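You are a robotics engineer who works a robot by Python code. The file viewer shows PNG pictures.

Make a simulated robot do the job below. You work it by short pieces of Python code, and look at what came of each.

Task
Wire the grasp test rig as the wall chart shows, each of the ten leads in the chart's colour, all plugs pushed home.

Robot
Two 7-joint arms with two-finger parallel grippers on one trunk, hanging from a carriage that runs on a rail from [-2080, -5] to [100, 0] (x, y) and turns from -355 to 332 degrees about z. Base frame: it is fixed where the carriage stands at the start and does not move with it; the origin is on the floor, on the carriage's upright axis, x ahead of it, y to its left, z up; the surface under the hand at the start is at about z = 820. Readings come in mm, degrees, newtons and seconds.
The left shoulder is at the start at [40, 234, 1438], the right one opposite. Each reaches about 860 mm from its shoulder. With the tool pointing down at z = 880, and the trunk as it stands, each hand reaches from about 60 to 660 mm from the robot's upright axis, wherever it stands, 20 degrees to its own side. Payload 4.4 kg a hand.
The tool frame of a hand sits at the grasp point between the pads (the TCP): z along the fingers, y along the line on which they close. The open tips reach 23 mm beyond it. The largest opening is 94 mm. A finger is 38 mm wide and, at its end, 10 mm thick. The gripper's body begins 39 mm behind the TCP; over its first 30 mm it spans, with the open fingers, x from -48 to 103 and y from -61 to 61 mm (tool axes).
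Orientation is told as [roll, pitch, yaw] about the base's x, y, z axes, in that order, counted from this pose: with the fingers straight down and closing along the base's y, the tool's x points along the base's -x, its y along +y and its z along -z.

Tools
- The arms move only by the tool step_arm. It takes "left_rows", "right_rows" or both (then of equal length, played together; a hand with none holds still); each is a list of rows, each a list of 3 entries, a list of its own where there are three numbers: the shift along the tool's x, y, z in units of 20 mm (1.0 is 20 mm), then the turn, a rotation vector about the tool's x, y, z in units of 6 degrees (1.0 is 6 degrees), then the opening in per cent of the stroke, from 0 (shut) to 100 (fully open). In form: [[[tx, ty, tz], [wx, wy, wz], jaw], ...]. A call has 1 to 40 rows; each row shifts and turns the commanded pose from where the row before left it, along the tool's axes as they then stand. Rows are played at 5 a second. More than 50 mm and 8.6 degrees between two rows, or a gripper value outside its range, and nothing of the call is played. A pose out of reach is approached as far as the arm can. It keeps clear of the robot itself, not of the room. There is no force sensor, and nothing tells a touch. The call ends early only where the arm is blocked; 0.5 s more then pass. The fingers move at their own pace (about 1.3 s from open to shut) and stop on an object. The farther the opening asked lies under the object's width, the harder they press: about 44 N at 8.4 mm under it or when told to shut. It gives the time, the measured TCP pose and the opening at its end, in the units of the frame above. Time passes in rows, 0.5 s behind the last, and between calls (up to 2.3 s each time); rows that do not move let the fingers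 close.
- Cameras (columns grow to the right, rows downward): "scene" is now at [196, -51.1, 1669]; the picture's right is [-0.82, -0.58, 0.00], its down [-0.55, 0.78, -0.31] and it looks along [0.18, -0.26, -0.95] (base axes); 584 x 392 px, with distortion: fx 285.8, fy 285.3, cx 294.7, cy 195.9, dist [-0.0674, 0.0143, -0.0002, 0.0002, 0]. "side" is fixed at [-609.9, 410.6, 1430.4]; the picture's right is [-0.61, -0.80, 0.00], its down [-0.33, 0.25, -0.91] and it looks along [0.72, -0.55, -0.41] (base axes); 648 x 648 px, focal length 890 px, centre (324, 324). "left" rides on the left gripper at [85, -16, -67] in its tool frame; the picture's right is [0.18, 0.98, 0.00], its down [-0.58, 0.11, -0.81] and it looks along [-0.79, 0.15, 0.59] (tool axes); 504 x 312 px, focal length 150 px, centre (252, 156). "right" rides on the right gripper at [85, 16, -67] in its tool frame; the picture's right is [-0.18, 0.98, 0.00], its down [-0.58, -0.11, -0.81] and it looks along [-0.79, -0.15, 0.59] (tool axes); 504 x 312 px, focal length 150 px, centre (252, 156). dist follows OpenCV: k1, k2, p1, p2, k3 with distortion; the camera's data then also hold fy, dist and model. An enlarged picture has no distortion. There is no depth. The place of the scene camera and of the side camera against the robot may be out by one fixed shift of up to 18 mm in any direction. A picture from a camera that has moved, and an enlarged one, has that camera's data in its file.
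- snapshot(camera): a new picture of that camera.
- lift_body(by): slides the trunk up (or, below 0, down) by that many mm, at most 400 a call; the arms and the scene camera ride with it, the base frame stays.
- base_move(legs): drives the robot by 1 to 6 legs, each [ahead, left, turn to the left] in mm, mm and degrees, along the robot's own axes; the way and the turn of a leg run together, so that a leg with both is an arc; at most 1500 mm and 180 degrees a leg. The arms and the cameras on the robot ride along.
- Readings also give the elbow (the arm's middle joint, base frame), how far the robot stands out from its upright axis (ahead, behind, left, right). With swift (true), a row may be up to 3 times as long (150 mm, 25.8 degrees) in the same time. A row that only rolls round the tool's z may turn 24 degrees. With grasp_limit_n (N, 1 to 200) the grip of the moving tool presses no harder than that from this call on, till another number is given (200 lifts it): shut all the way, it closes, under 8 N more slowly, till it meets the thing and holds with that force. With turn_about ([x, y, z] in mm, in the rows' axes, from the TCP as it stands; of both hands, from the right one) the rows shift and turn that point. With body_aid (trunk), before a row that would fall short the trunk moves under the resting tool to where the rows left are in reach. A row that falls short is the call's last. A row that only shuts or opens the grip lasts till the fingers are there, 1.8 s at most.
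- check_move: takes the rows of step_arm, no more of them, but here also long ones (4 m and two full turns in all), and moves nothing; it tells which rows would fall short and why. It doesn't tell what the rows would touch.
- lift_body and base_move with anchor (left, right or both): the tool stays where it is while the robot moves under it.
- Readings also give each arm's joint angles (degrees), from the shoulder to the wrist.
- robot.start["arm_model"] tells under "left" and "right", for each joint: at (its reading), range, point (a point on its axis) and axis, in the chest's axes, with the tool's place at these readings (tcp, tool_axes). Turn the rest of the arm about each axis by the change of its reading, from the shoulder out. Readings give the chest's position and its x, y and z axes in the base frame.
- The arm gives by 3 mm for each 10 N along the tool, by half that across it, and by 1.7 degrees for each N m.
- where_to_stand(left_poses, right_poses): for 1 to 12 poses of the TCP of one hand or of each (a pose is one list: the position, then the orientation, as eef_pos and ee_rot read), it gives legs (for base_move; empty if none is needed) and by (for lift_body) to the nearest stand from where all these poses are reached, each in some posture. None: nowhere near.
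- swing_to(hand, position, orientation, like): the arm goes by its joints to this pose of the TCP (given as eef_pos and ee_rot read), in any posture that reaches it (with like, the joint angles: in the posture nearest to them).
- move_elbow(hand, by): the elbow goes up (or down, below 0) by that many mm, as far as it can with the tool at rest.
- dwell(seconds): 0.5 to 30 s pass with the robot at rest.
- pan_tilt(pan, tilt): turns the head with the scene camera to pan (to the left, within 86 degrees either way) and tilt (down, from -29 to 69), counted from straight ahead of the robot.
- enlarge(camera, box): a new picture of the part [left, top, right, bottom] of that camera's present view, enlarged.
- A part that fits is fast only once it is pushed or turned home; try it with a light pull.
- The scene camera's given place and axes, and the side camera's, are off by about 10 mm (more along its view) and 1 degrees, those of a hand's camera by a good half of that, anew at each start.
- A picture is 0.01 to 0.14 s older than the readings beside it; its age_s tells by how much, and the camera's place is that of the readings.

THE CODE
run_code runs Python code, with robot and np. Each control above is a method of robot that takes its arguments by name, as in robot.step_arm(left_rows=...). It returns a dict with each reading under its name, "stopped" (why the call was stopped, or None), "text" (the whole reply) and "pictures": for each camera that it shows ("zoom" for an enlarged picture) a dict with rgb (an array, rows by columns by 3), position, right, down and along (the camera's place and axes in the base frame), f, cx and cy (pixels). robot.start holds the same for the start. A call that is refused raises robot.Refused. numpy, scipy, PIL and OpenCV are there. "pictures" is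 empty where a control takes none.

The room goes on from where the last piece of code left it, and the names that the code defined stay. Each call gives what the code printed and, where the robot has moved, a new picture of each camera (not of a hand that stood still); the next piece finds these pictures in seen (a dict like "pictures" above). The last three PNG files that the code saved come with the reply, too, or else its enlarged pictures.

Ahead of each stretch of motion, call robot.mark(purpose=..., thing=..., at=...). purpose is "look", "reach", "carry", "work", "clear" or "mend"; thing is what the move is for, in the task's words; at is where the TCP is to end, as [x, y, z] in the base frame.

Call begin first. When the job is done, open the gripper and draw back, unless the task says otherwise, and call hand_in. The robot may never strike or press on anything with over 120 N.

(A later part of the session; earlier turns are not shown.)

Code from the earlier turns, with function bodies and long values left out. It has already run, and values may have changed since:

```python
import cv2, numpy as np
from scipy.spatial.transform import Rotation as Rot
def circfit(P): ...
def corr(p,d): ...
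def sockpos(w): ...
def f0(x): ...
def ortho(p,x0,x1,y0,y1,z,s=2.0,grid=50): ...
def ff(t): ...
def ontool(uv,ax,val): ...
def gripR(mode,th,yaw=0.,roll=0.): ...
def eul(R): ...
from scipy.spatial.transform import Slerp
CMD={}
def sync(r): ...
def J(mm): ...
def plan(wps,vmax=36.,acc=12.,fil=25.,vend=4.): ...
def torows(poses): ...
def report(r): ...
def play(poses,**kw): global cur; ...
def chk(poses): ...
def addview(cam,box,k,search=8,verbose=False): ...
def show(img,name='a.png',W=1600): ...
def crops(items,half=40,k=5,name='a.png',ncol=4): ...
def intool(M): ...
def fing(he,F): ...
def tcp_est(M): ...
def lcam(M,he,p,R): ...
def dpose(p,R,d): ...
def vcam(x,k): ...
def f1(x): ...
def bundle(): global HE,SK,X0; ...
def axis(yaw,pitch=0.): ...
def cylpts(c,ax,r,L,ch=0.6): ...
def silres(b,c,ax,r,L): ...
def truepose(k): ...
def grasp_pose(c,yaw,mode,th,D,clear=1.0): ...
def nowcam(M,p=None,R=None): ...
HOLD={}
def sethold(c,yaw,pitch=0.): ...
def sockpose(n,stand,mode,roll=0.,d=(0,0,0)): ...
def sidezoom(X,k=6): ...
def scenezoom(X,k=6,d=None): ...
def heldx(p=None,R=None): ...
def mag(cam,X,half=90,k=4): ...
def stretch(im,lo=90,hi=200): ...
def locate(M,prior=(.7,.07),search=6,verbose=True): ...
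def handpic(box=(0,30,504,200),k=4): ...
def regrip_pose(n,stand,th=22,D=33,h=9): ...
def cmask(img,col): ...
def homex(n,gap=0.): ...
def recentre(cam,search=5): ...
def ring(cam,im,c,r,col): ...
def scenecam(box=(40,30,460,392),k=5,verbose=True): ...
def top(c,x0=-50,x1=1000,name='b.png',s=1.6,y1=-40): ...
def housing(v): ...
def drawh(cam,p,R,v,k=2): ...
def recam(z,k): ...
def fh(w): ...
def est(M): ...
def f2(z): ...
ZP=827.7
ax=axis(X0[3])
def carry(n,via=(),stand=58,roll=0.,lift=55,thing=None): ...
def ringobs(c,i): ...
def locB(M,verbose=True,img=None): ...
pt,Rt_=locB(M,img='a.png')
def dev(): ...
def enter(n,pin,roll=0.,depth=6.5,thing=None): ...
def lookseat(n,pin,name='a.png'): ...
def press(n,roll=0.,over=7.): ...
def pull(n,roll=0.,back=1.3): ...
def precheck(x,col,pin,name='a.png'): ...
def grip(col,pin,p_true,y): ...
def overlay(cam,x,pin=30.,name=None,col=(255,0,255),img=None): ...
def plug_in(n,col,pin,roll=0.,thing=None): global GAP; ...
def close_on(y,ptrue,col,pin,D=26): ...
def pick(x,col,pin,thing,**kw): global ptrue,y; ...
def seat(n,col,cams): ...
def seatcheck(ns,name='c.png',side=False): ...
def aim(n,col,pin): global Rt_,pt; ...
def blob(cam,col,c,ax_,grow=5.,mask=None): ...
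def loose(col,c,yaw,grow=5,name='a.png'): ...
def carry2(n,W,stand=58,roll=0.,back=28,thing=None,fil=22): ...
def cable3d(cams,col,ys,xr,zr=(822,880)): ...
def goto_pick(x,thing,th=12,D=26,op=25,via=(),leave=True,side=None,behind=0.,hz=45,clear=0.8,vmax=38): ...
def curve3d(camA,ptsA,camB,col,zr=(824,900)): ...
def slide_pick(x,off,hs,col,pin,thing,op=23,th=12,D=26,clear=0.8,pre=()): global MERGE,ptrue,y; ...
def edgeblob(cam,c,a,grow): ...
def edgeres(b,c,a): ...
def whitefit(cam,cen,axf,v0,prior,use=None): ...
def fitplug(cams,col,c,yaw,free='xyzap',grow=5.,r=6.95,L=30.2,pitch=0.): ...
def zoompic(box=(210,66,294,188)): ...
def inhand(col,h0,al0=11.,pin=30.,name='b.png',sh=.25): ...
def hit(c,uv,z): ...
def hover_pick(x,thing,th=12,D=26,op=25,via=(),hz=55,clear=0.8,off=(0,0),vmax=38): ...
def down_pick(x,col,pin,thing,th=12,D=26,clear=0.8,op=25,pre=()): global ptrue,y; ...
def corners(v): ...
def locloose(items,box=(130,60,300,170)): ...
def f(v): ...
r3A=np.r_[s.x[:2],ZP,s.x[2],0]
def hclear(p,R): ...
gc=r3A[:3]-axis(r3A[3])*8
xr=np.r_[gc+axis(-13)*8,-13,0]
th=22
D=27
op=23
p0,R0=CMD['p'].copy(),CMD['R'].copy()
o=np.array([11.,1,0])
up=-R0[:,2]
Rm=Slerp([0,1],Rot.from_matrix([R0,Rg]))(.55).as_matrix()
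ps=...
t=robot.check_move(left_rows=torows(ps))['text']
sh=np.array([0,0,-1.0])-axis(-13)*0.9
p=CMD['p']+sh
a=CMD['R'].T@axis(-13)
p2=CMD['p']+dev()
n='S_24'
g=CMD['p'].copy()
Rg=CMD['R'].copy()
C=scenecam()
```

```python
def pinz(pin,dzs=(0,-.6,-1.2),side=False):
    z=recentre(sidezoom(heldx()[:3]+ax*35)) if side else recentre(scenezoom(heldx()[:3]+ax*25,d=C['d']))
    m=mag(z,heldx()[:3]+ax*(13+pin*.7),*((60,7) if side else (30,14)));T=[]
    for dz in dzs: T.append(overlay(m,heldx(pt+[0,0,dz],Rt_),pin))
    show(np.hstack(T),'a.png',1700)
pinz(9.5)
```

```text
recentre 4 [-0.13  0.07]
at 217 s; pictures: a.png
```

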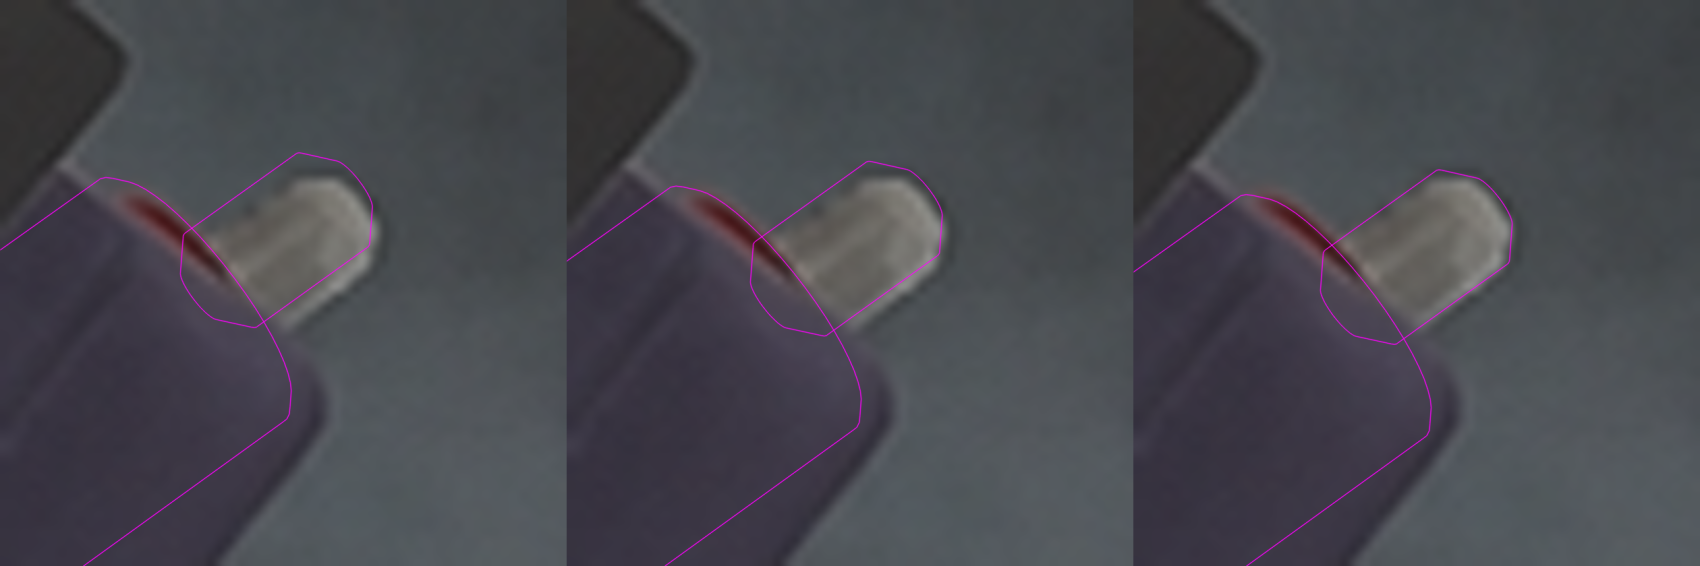

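```python
HOLD['c']=HOLD['c']+Rt_.T@np.array([0,0,-1.1])
print(plug_in(n,'red',9.5,thing='red lead, plug for SUPPLY 24 V'))
C=scenecam();top(C)
```

```text
t 218.7 stop None cmd [ 676.67 -467.83  892.24] meas-cmd [ 0.63  3.03 -2.04] fk-cmd [ 0.79  2.46 -1.07] dR [0.2  0.28 0.29] gap 12.2 
   q [ 29.2  88.1 -60.4  92.9 -99.8  37.6  15. ] elbow [ 694.1 -128.8 1209.3] chest z 1238.4
["left joints allow a turn about the tool's z of: [180.0, -150.0]"]
give [ 0.44  3.22 -1.47]
t 219.7 stop None cmd [ 676.69 -477.83  892.24] meas-cmd [ 0.01  6.83 -1.54] fk-cmd [ 0.88  6.31 -0.78] dR [0.8  0.28 0.19] gap 11.8 
   q [ 30.   86.8 -59.6  91.4 -99.3  39.6  13.7] elbow [ 693.2 -130.5 1204.6] chest z 1238.6
["left joints allow a turn about the tool's z of: [180.0, -150.0]"]
give [ 0.39  7.01 -1.21] => gap 0.01
recentre 2 [ 0.01 -0.09]
t 220.3 stop None cmd [ 676.68 -469.52  892.24] meas-cmd [-0.18 -1.18 -1.74] fk-cmd [ 0.6  -1.2  -1.76] dR [0.1  0.19 0.32] gap 11.9 
   q [  29.3   87.5  -60.    92.2 -100.1   38.1   15. ] elbow [ 695.6 -126.9 1206.2] chest z 1237.9
["left joints allow a turn about the tool's z of: [180.0, -150.0]"]
moved on pull [-0.16  0.54 -0.29]
True
scene 10 [-0.43 -0.13  0.78 -0.   -0.03  0.01]
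at 220 s; pictures: scene, left, side, a.png, b.png
```

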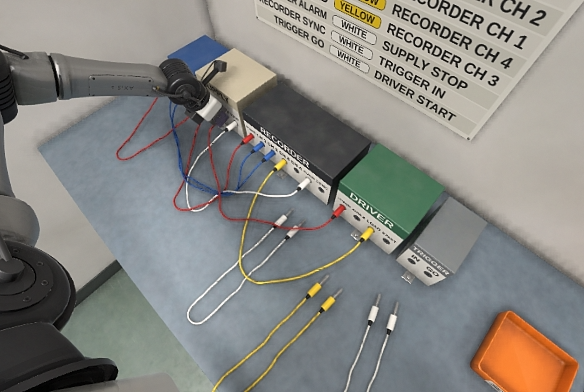

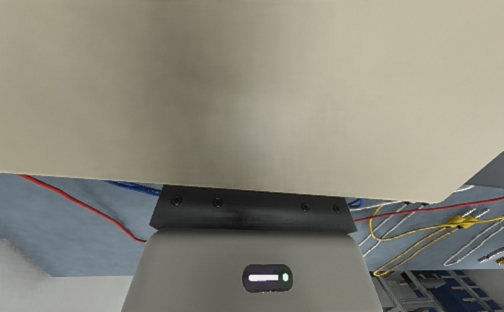

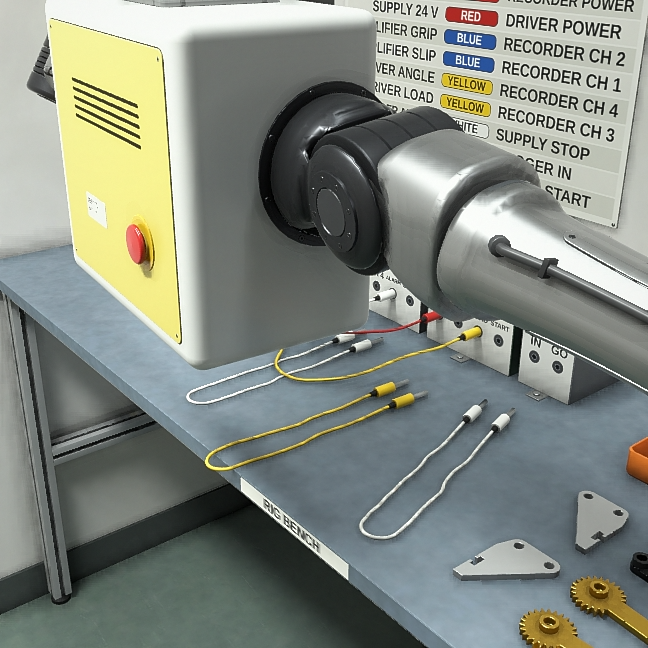

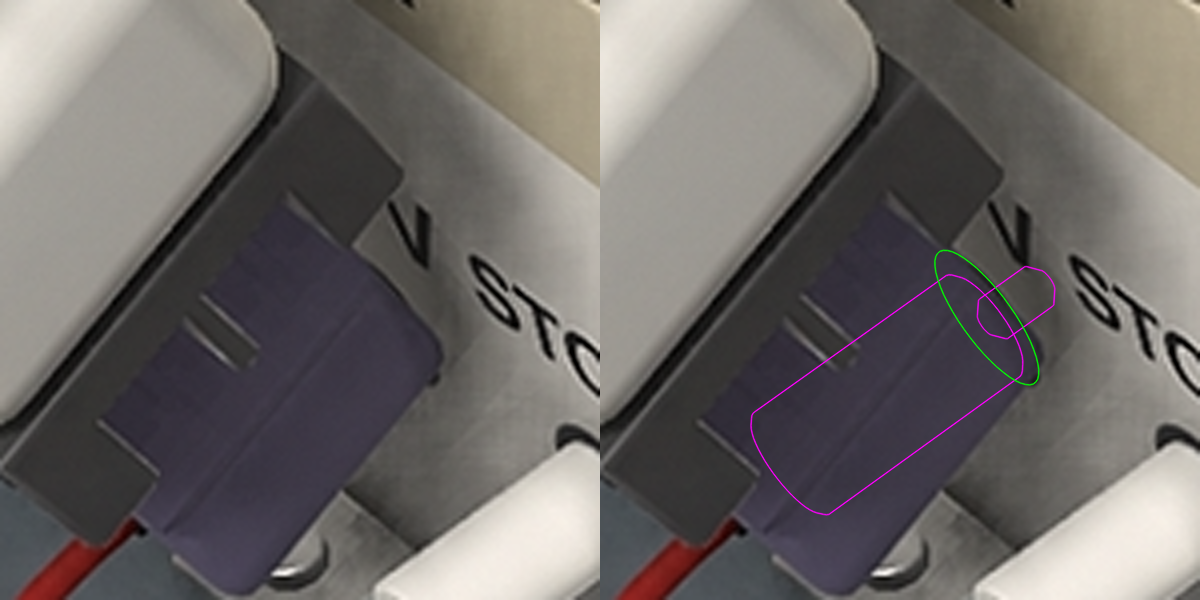

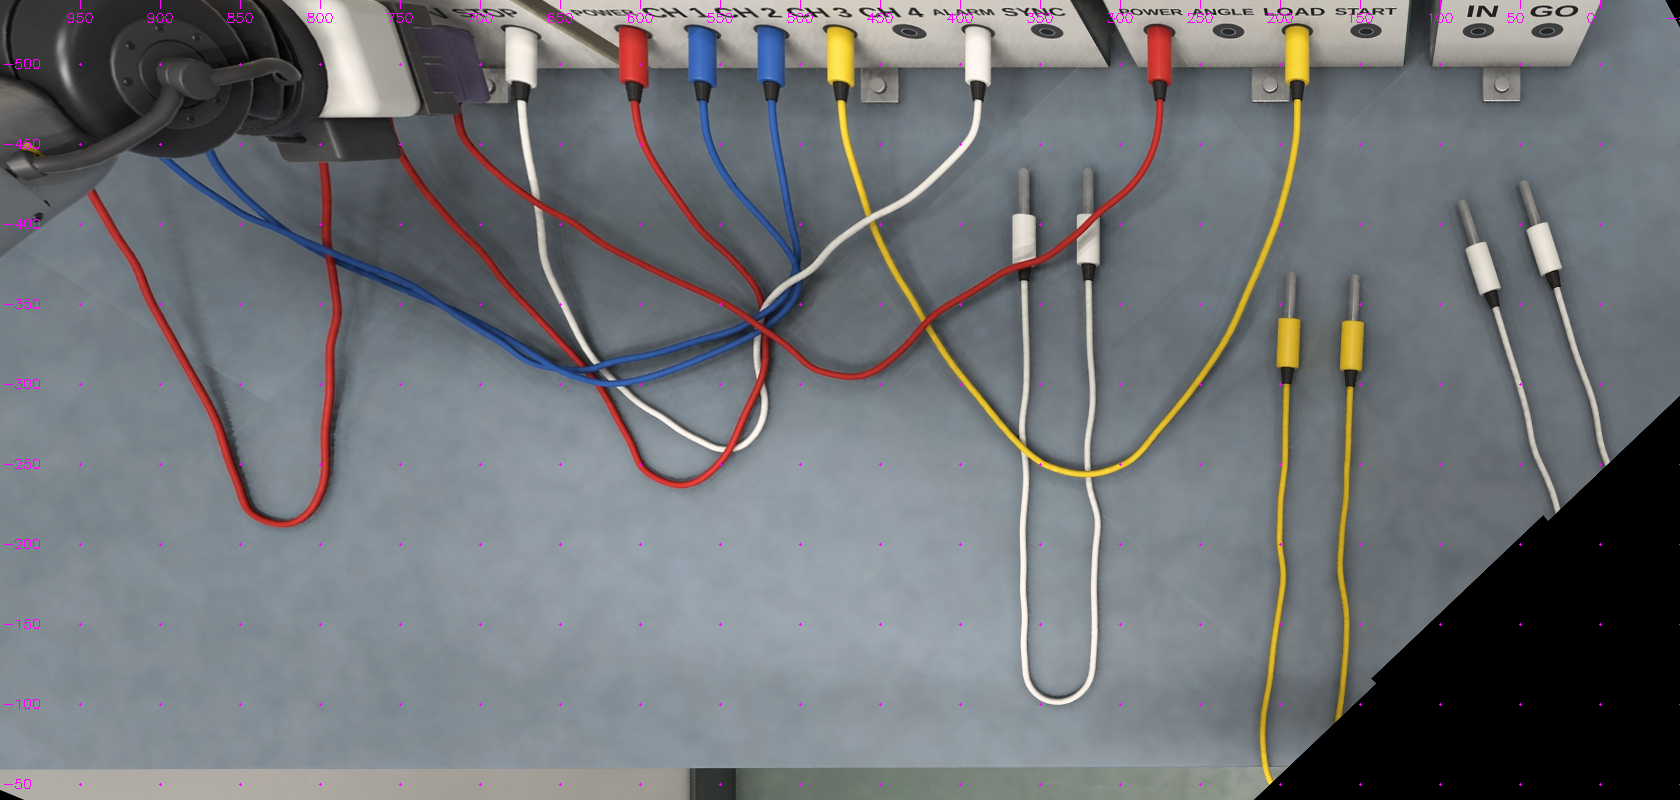

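```python
y2A=loose('yellow',(195,-325),-2.4,name='a.png');y2B=loose('yellow',(155,-324),-2.4,name=None)
S_=sidezoom(np.r_[215,-330,850]);cable3d([C,S_],'yellow',[-380,-360,-345,-330,-315,-300],(190,250),(838,880))
S2=sidezoom(np.r_[390,-425,865]);mm=mag(S2,np.r_[385,-425,865],200,3);show(mm['rgb'],'b.png')
z=scenezoom(np.r_[410,-420,865],d=C['d']);m=mag(z,np.r_[410,-420,865],110,3);show(m['rgb'],'c.png')
```

```text
yellow [ 194.78 -325.44  827.7    -1.64    0.  ] [0.33]
yellow [ 155.3  -323.79  827.7    -2.35    0.  ] [0.36]
  y -380 x 204.0 height 40.3 -4.1
  y -360 x 213.5 height 33.8 -4.1
  y -345 x 221.0 height 27.8 -4.2
  y -330 x 193.5 height 17.3 -6.7
  y -315 x 192.0 height 47.8 -9.0
  y -300 x 249.5 height 17.3 0.8
at 220 s; pictures: a.png, b.png, c.png
```

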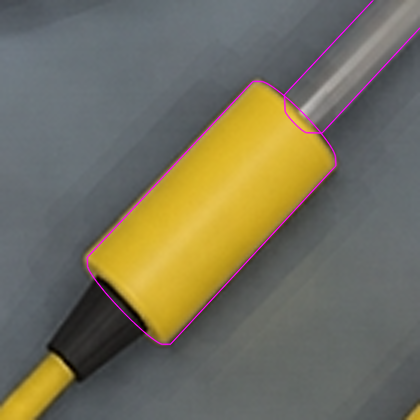

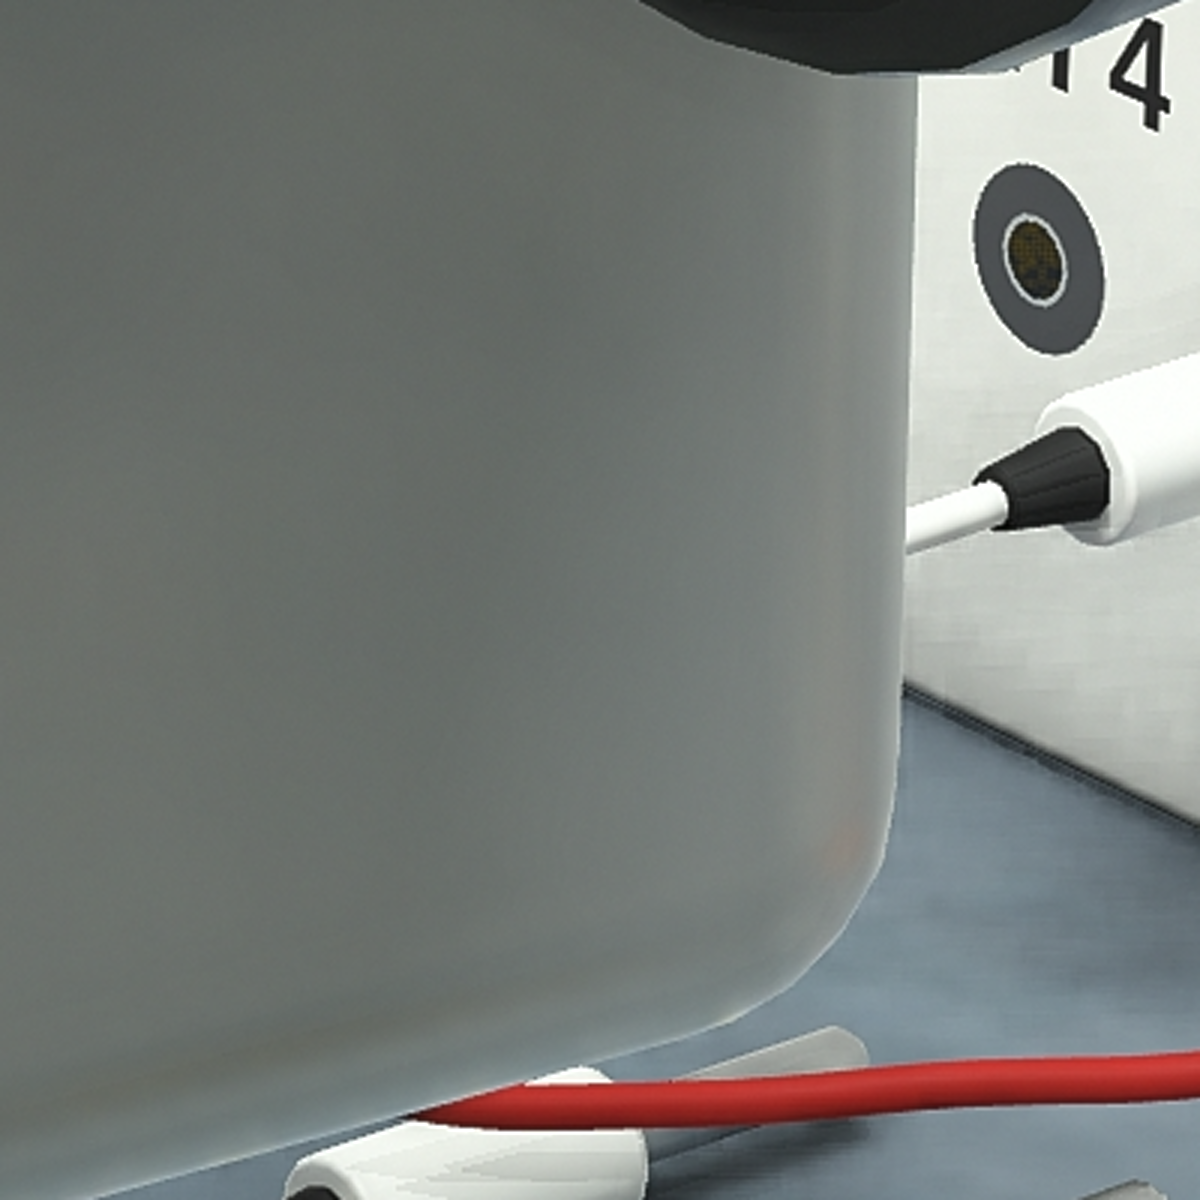

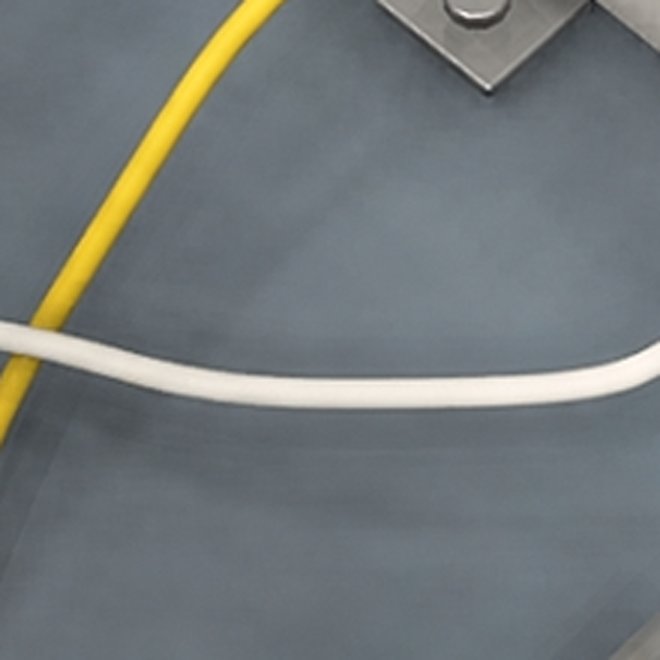

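```python
tg='yellow lead, plug for RECORDER CH 4'
hover_pick(y2A,tg,via=[(450,-360,940)],hz=36,op=23)
d=dev();print(d);CMD['p']=CMD['p']+d
down_pick(y2A,'yellow',30,tg,op=23)
seatcheck(['S_24','S_STOP','S_12','R_PWR'])
```

```text
t 225.7 stop None cmd [ 195.1  -314.44  883.95] meas-cmd [-0.8   2.44  0.35] fk-cmd [-1.89  3.69  1.36] dR [-0.29  0.4   0.15] gap 21.9 
   q [  39.6   39.2  -79.5  136.6 -145.8  100.7   90.7] elbow [ 522.5 -283.6 1004.4] chest z 1239.6
["left joints allow a turn about the tool's z of: [310.0, -110.0]"]
[-0.92  2.83  0.92]
t 227.2 stop None cmd [ 195.1  -314.44  847.95] meas-cmd [-0.5  -2.36 -0.95] fk-cmd [-1.15  0.7  -0.52] dR [-0.29  0.4   0.15] gap 21.9 
   q [  36.9   39.5  -81.4  131.7 -150.    95.4   88.8] elbow [ 522.2 -266.9  996.9] chest z 1239.6
["left joints allow a turn about the tool's z of: [310.0, -110.0]"]
plug seen at [ 194.77 -324.5   827.7    -3.49    0.  ] [0.52] tool frame [ 4.72 -0.37 21.22] TCP z over plug 19.78
t 228.0 stop None cmd [ 195.25 -311.95  847.95] meas-cmd [-0.25 -1.15 -0.15] fk-cmd [-1.27  0.68 -0.42] dR [-0.29  0.4   0.15] gap 12.0 
   q [  36.7   39.5  -81.5  132.  -150.2   95.6   88.9] elbow [ 523.1 -268.8  992.3] chest z 1239.6
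["left joints allow a turn about the tool's z of: [310.0, -110.0]"]
in hand: ahead, below, side [12.55 18.24 -0.1 ] (expected below 19.94 ) fit [0.18 1.11]
{'S_24': [(-0.65, 0.16)], 'S_STOP': [(-2.71, 1.17)], 'S_12': [(-0.81, 0.19)], 'R_PWR': [(-0.83, 0.22)]}
at 228 s; pictures: scene, left, side, a.png, b.png, c.png
```

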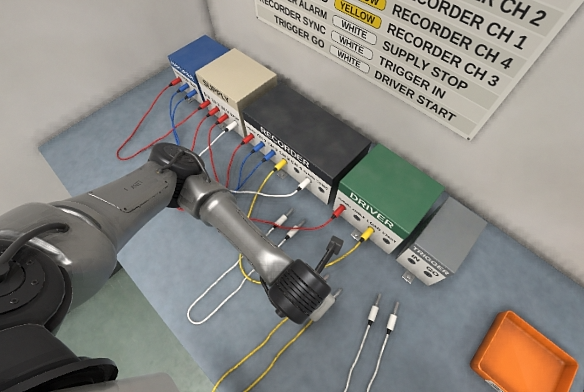

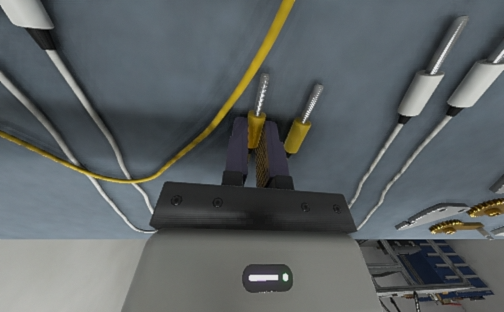

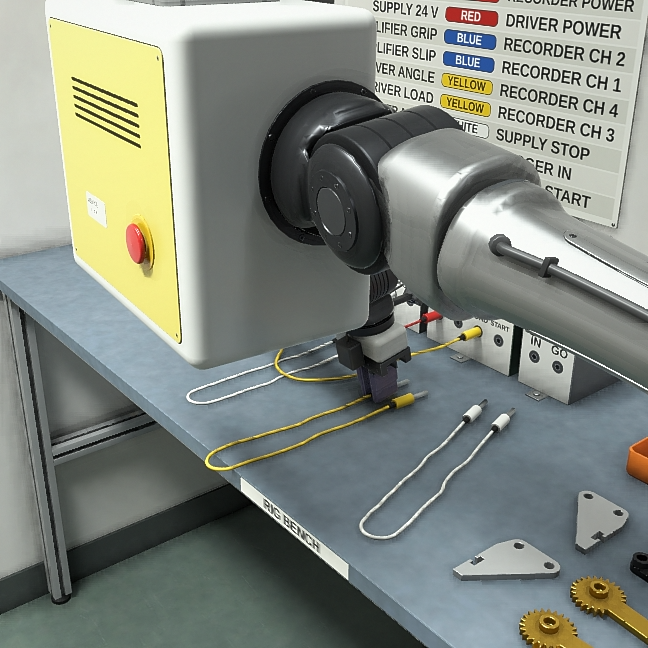

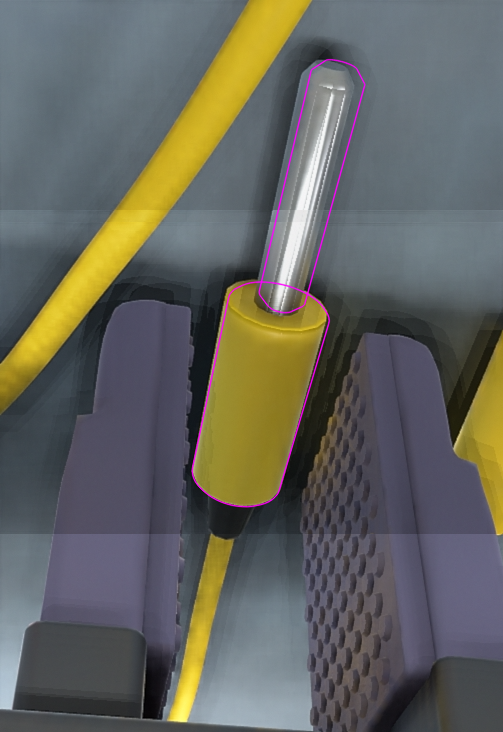

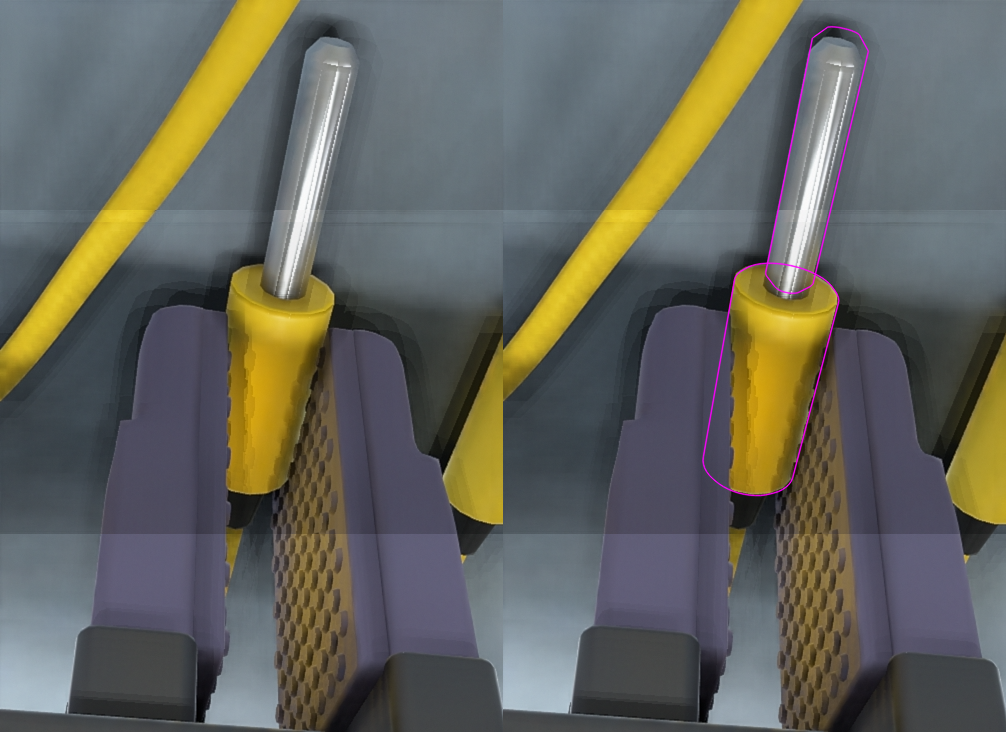

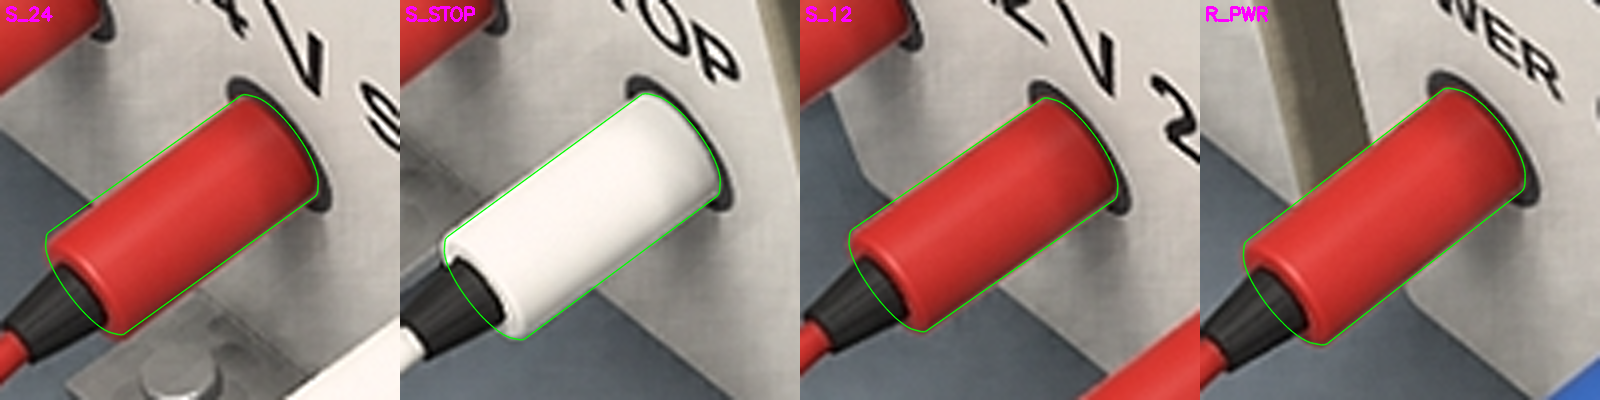

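```python
inhand('white',19.9,12.3,30)
```

```text
in hand: ahead, below, side [11.83 19.88  0.13] (expected below 19.9 ) fit [0.19, 63]
at 228 s; pictures: b.png
```

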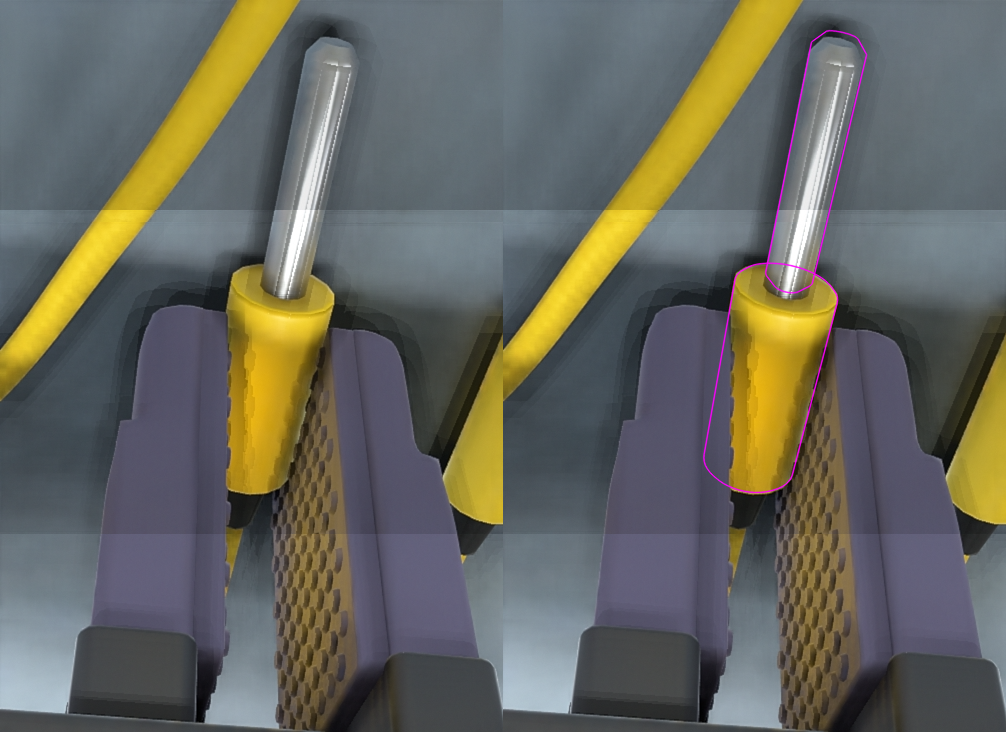

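```python
n='R_4';g=CMD['p'].copy();Rg=CMD['R'].copy()
carry2(n,[(g+[0,0,72],Rg,18),((320,-360,928),None,32),((411,-402,920),None,26)],back=3,thing=tg,fil=22)
C=scenecam();top(C)
aim(n,'white',30)
```

```text
t 231.7 stop None cmd [ 411.73 -414.27  890.59] meas-cmd [ 0.07 -2.23 -1.29] fk-cmd [-0.13 -2.27 -0.18] dR [ 0.1   0.2  -0.34] gap 12.0 
   q [  42.3   72.1  -70.9  124.6 -127.6   70.2   61.4] elbow [ 661.3 -196.4 1139.3] chest z 1239.0
["left joints allow a turn about the tool's z of: [240.0, -110.0]"]
scene 12 [-0.47 -0.17  0.81 -0.   -0.03  0.02]
locB ['R_4', 'R_SYNC'] [] true-cmd [-0.68 -2.66  0.18] [ 0.09  0.19 -0.32] true-read [-0.36 -0.71  0.49] +- [0.09 0.04 0.18] res [-0.   0.   0.2 -0.1]
in hand: ahead, below, side [11.77 19.87  0.12] (expected below 19.88 ) fit [0.19, 62]
recentre 2 [0.15 0.11]
at 232 s; pictures: scene, left, side, b.png, a.png, c.png
```

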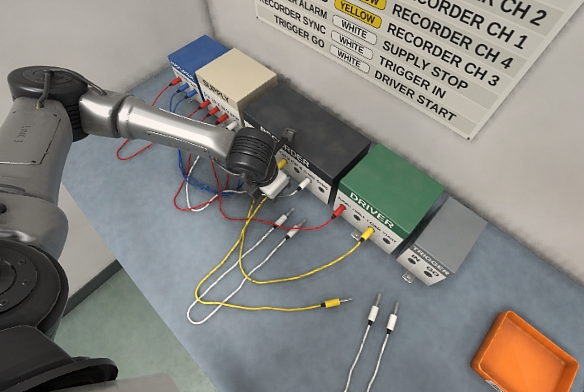

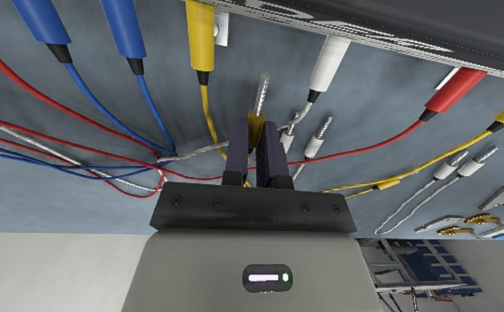

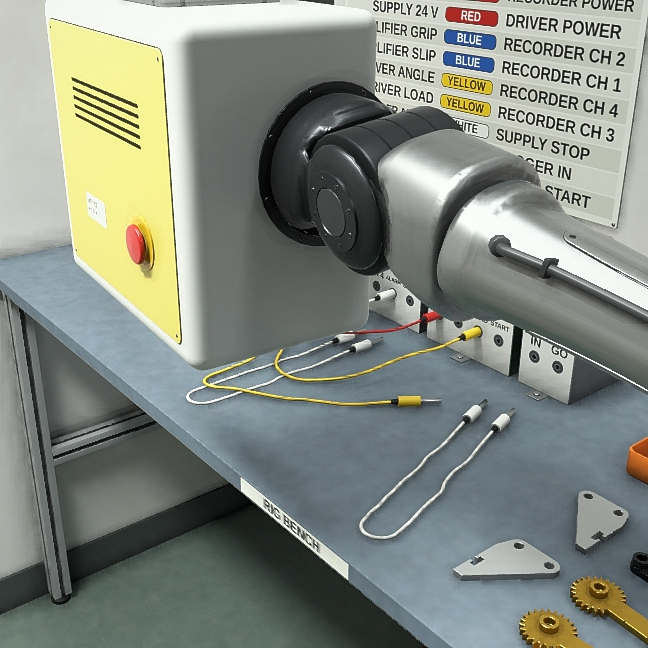

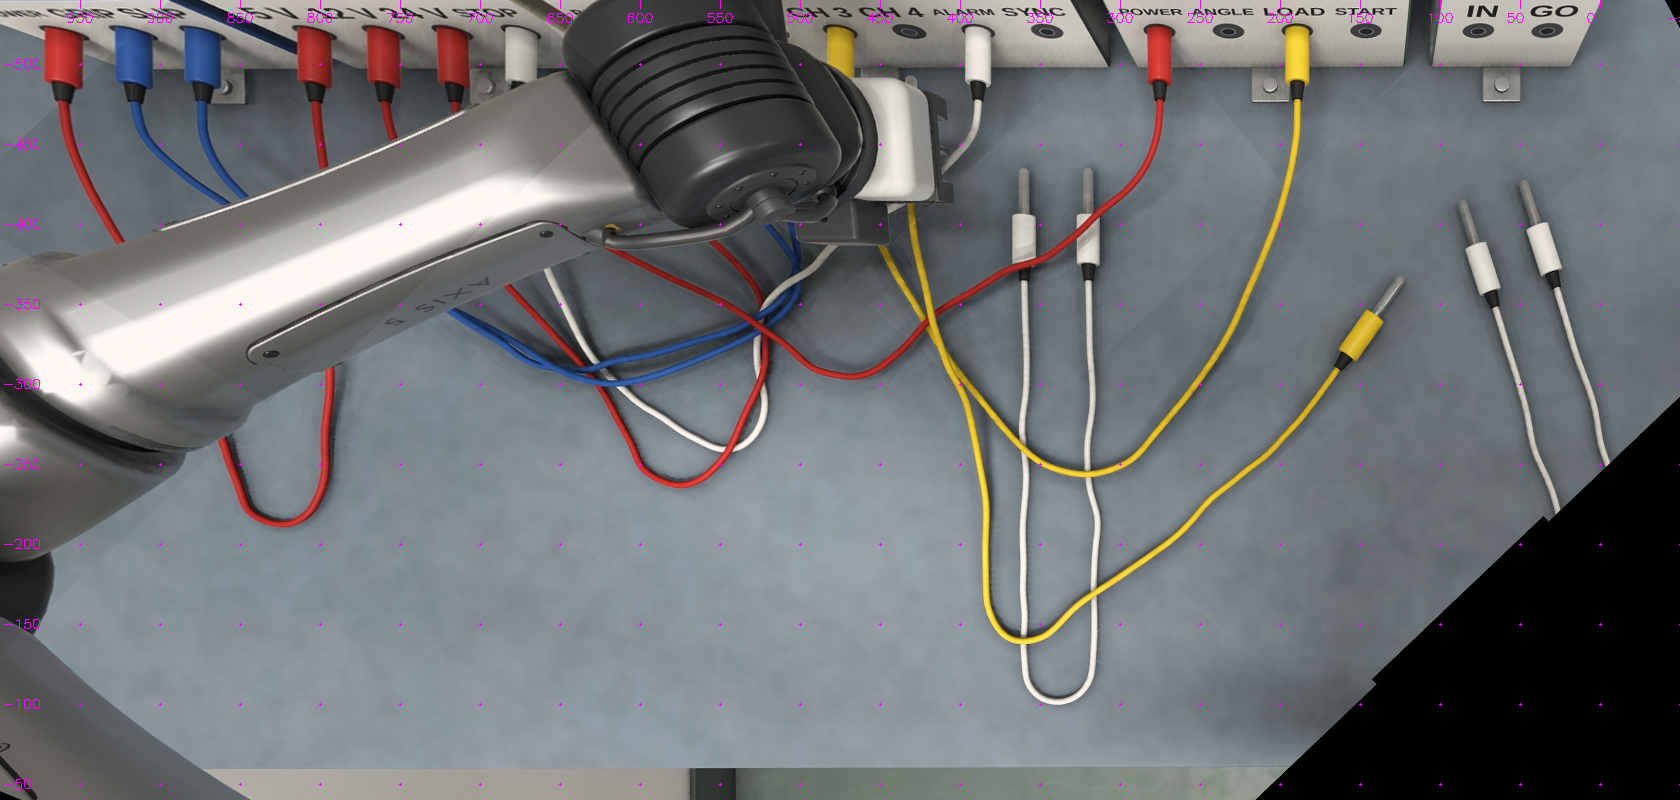

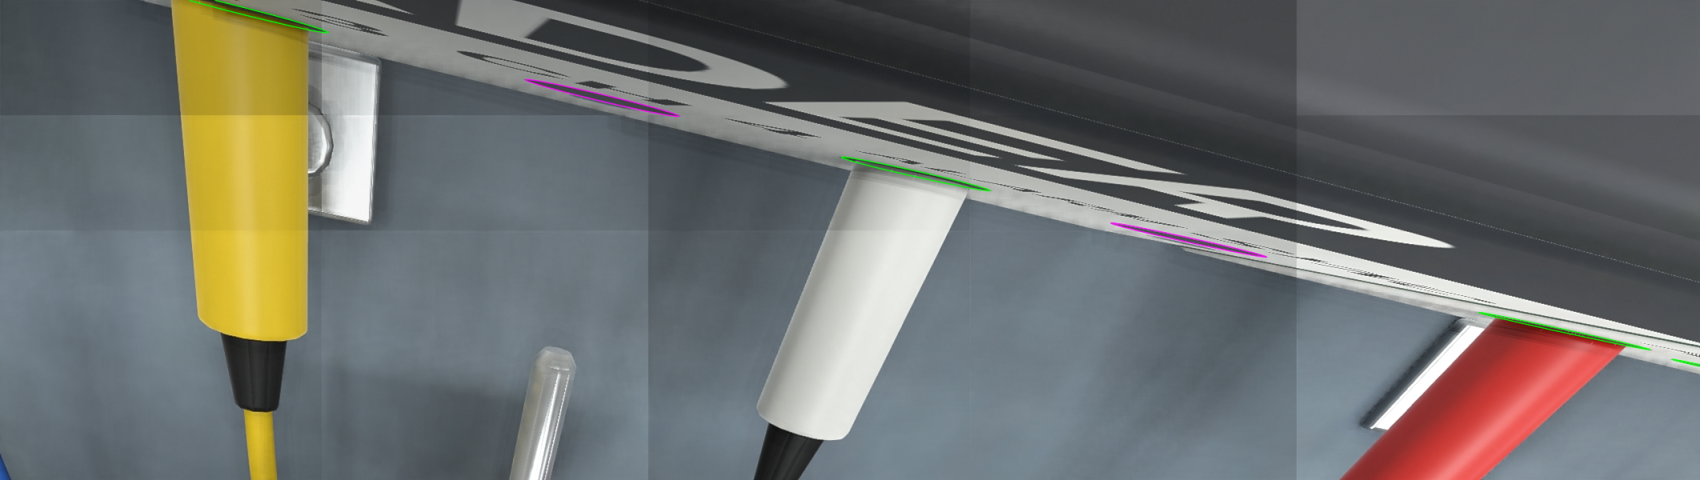

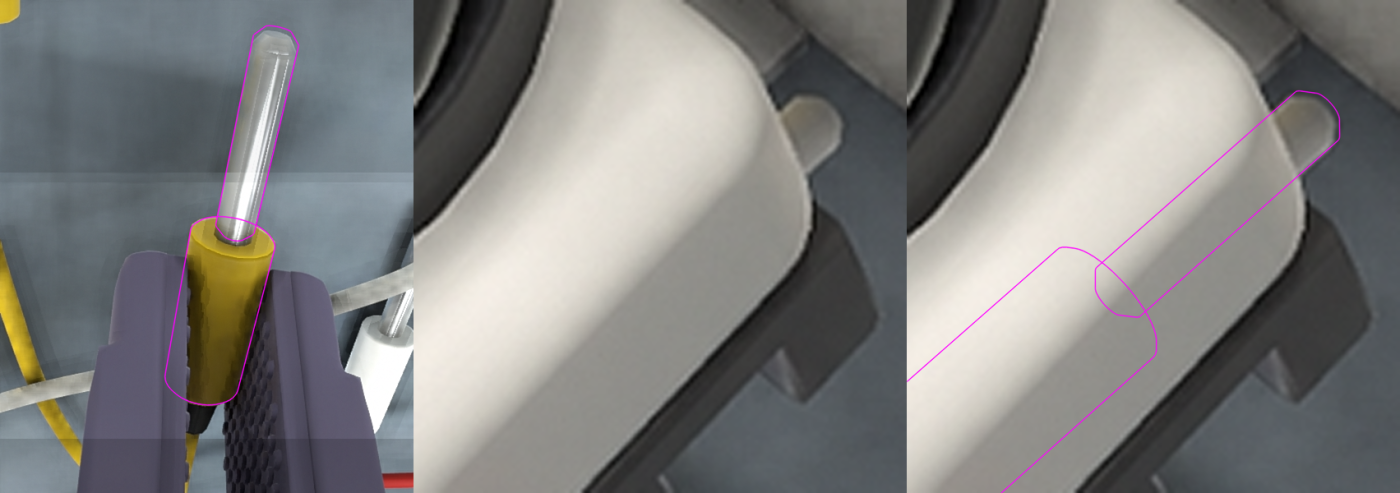

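```python
print(plug_in(n,'yellow',30,thing=tg))
C=scenecam();top(C)
```

```text
t 233.6 stop None cmd [ 411.78 -448.83  890.57] meas-cmd [1.22 1.33 0.23] fk-cmd [0.3  1.38 0.11] dR [-0.1   0.2   0.06] gap 12.0 
   q [  44.1   69.3  -69.7  119.4 -125.2   70.8   58.1] elbow [ 655.8 -213.2 1131. ] chest z 1239.0
["left joints allow a turn about the tool's z of: [240.0, -120.0]"]
give [0.92 2.04 0.32]
t 235.3 stop None cmd [ 411.84 -479.33  890.57] meas-cmd [-0.24  6.53  0.03] fk-cmd [-0.91  7.07 -1.03] dR [ 0.4   0.29 -0.06] gap 12.0 
   q [  45.9   66.5  -68.8  114.4 -122.9   71.8   54.6] elbow [ 642.2 -225.5 1126.4] chest z 1237.9
["left joints allow a turn about the tool's z of: [230.0, -120.0]"]
give [-0.08  6.65 -0.22] => gap -0.35
recentre 1 [ 0.04 -0.32]
t 235.9 stop None cmd [ 411.82 -471.37  890.57] meas-cmd [-0.32 -1.33 -0.17] fk-cmd [ 0.7  -0.78 -1.  ] dR [-0.    0.2  -0.04] gap 12.0 
   q [  45.5   66.8  -68.8  115.  -123.7   71.6   55.3] elbow [ 646.3 -220.7 1124.3] chest z 1237.6
["left joints allow a turn about the tool's z of: [230.0, -120.0]"]
moved on pull [ 0.44  0.7  -0.06]
True
scene 9 [-0.51 -0.1   0.86 -0.01 -0.04  0.02]
at 236 s; pictures: scene, left, side, a.png, b.png
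```

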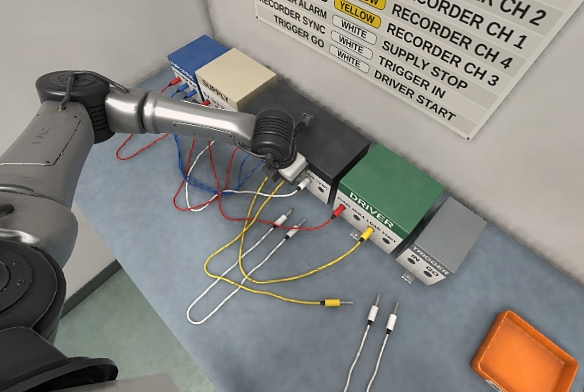

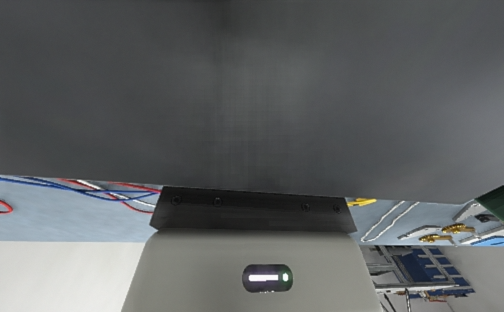

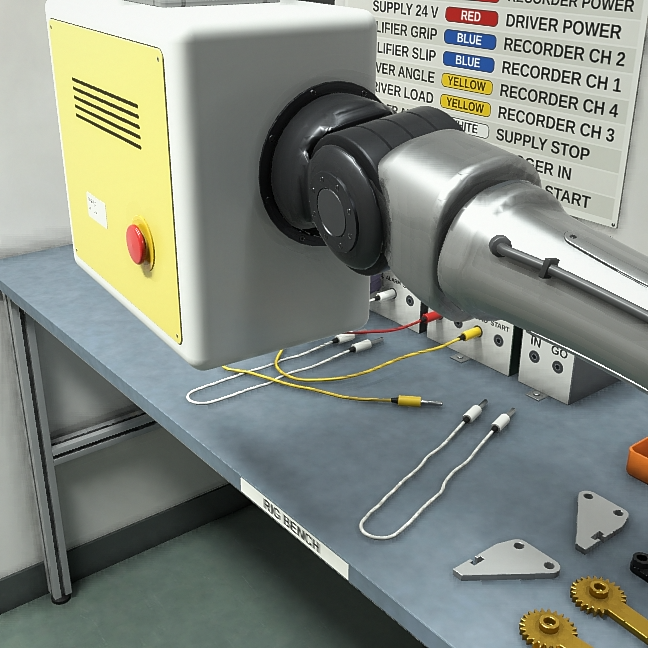

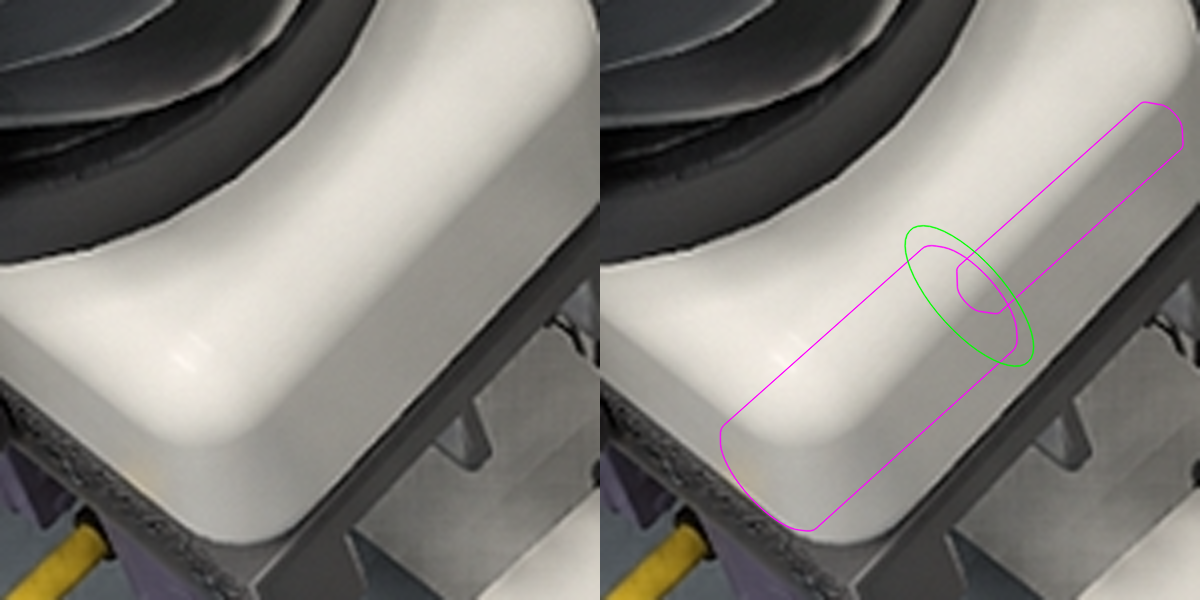

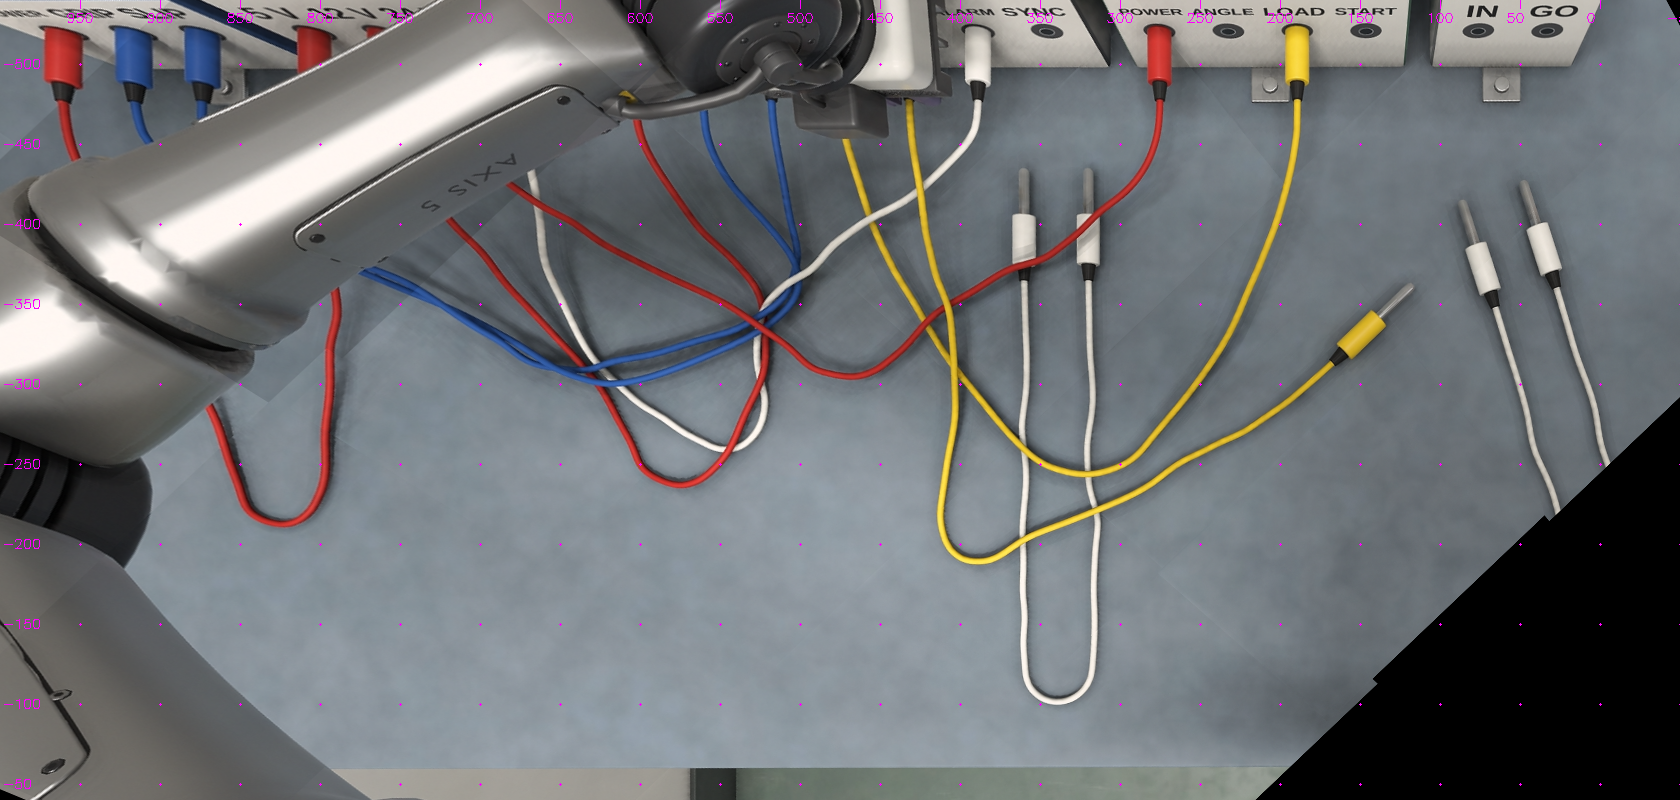

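```python
y2B=loose('yellow',(149,-331),-45,name='c.png');y2B=loose('white',y2B[:2],y2B[3],name='c.png')
tg='yellow lead, plug for DRIVER ANGLE'
g,Rg=grasp_pose(y2B[:3],y2B[3],'B',12,26,.8);print(g)
print(robot.check_move(left_rows=torows([(CMD['p']+[0,60,45],CMD['R'],25),(g+[0,0,50],Rg,25),(g,Rg,25)]))['text'])
```

```text
yellow [ 149.3  -330.86  827.7   -45.92    0.  ] [0.25]
white [ 149.31 -330.81  827.7   -45.92    0.  ] [0.19, 120]
[ 157.21 -323.16  847.95]
every row is in reach
at 236 s; pictures: scene, side, c.png
```

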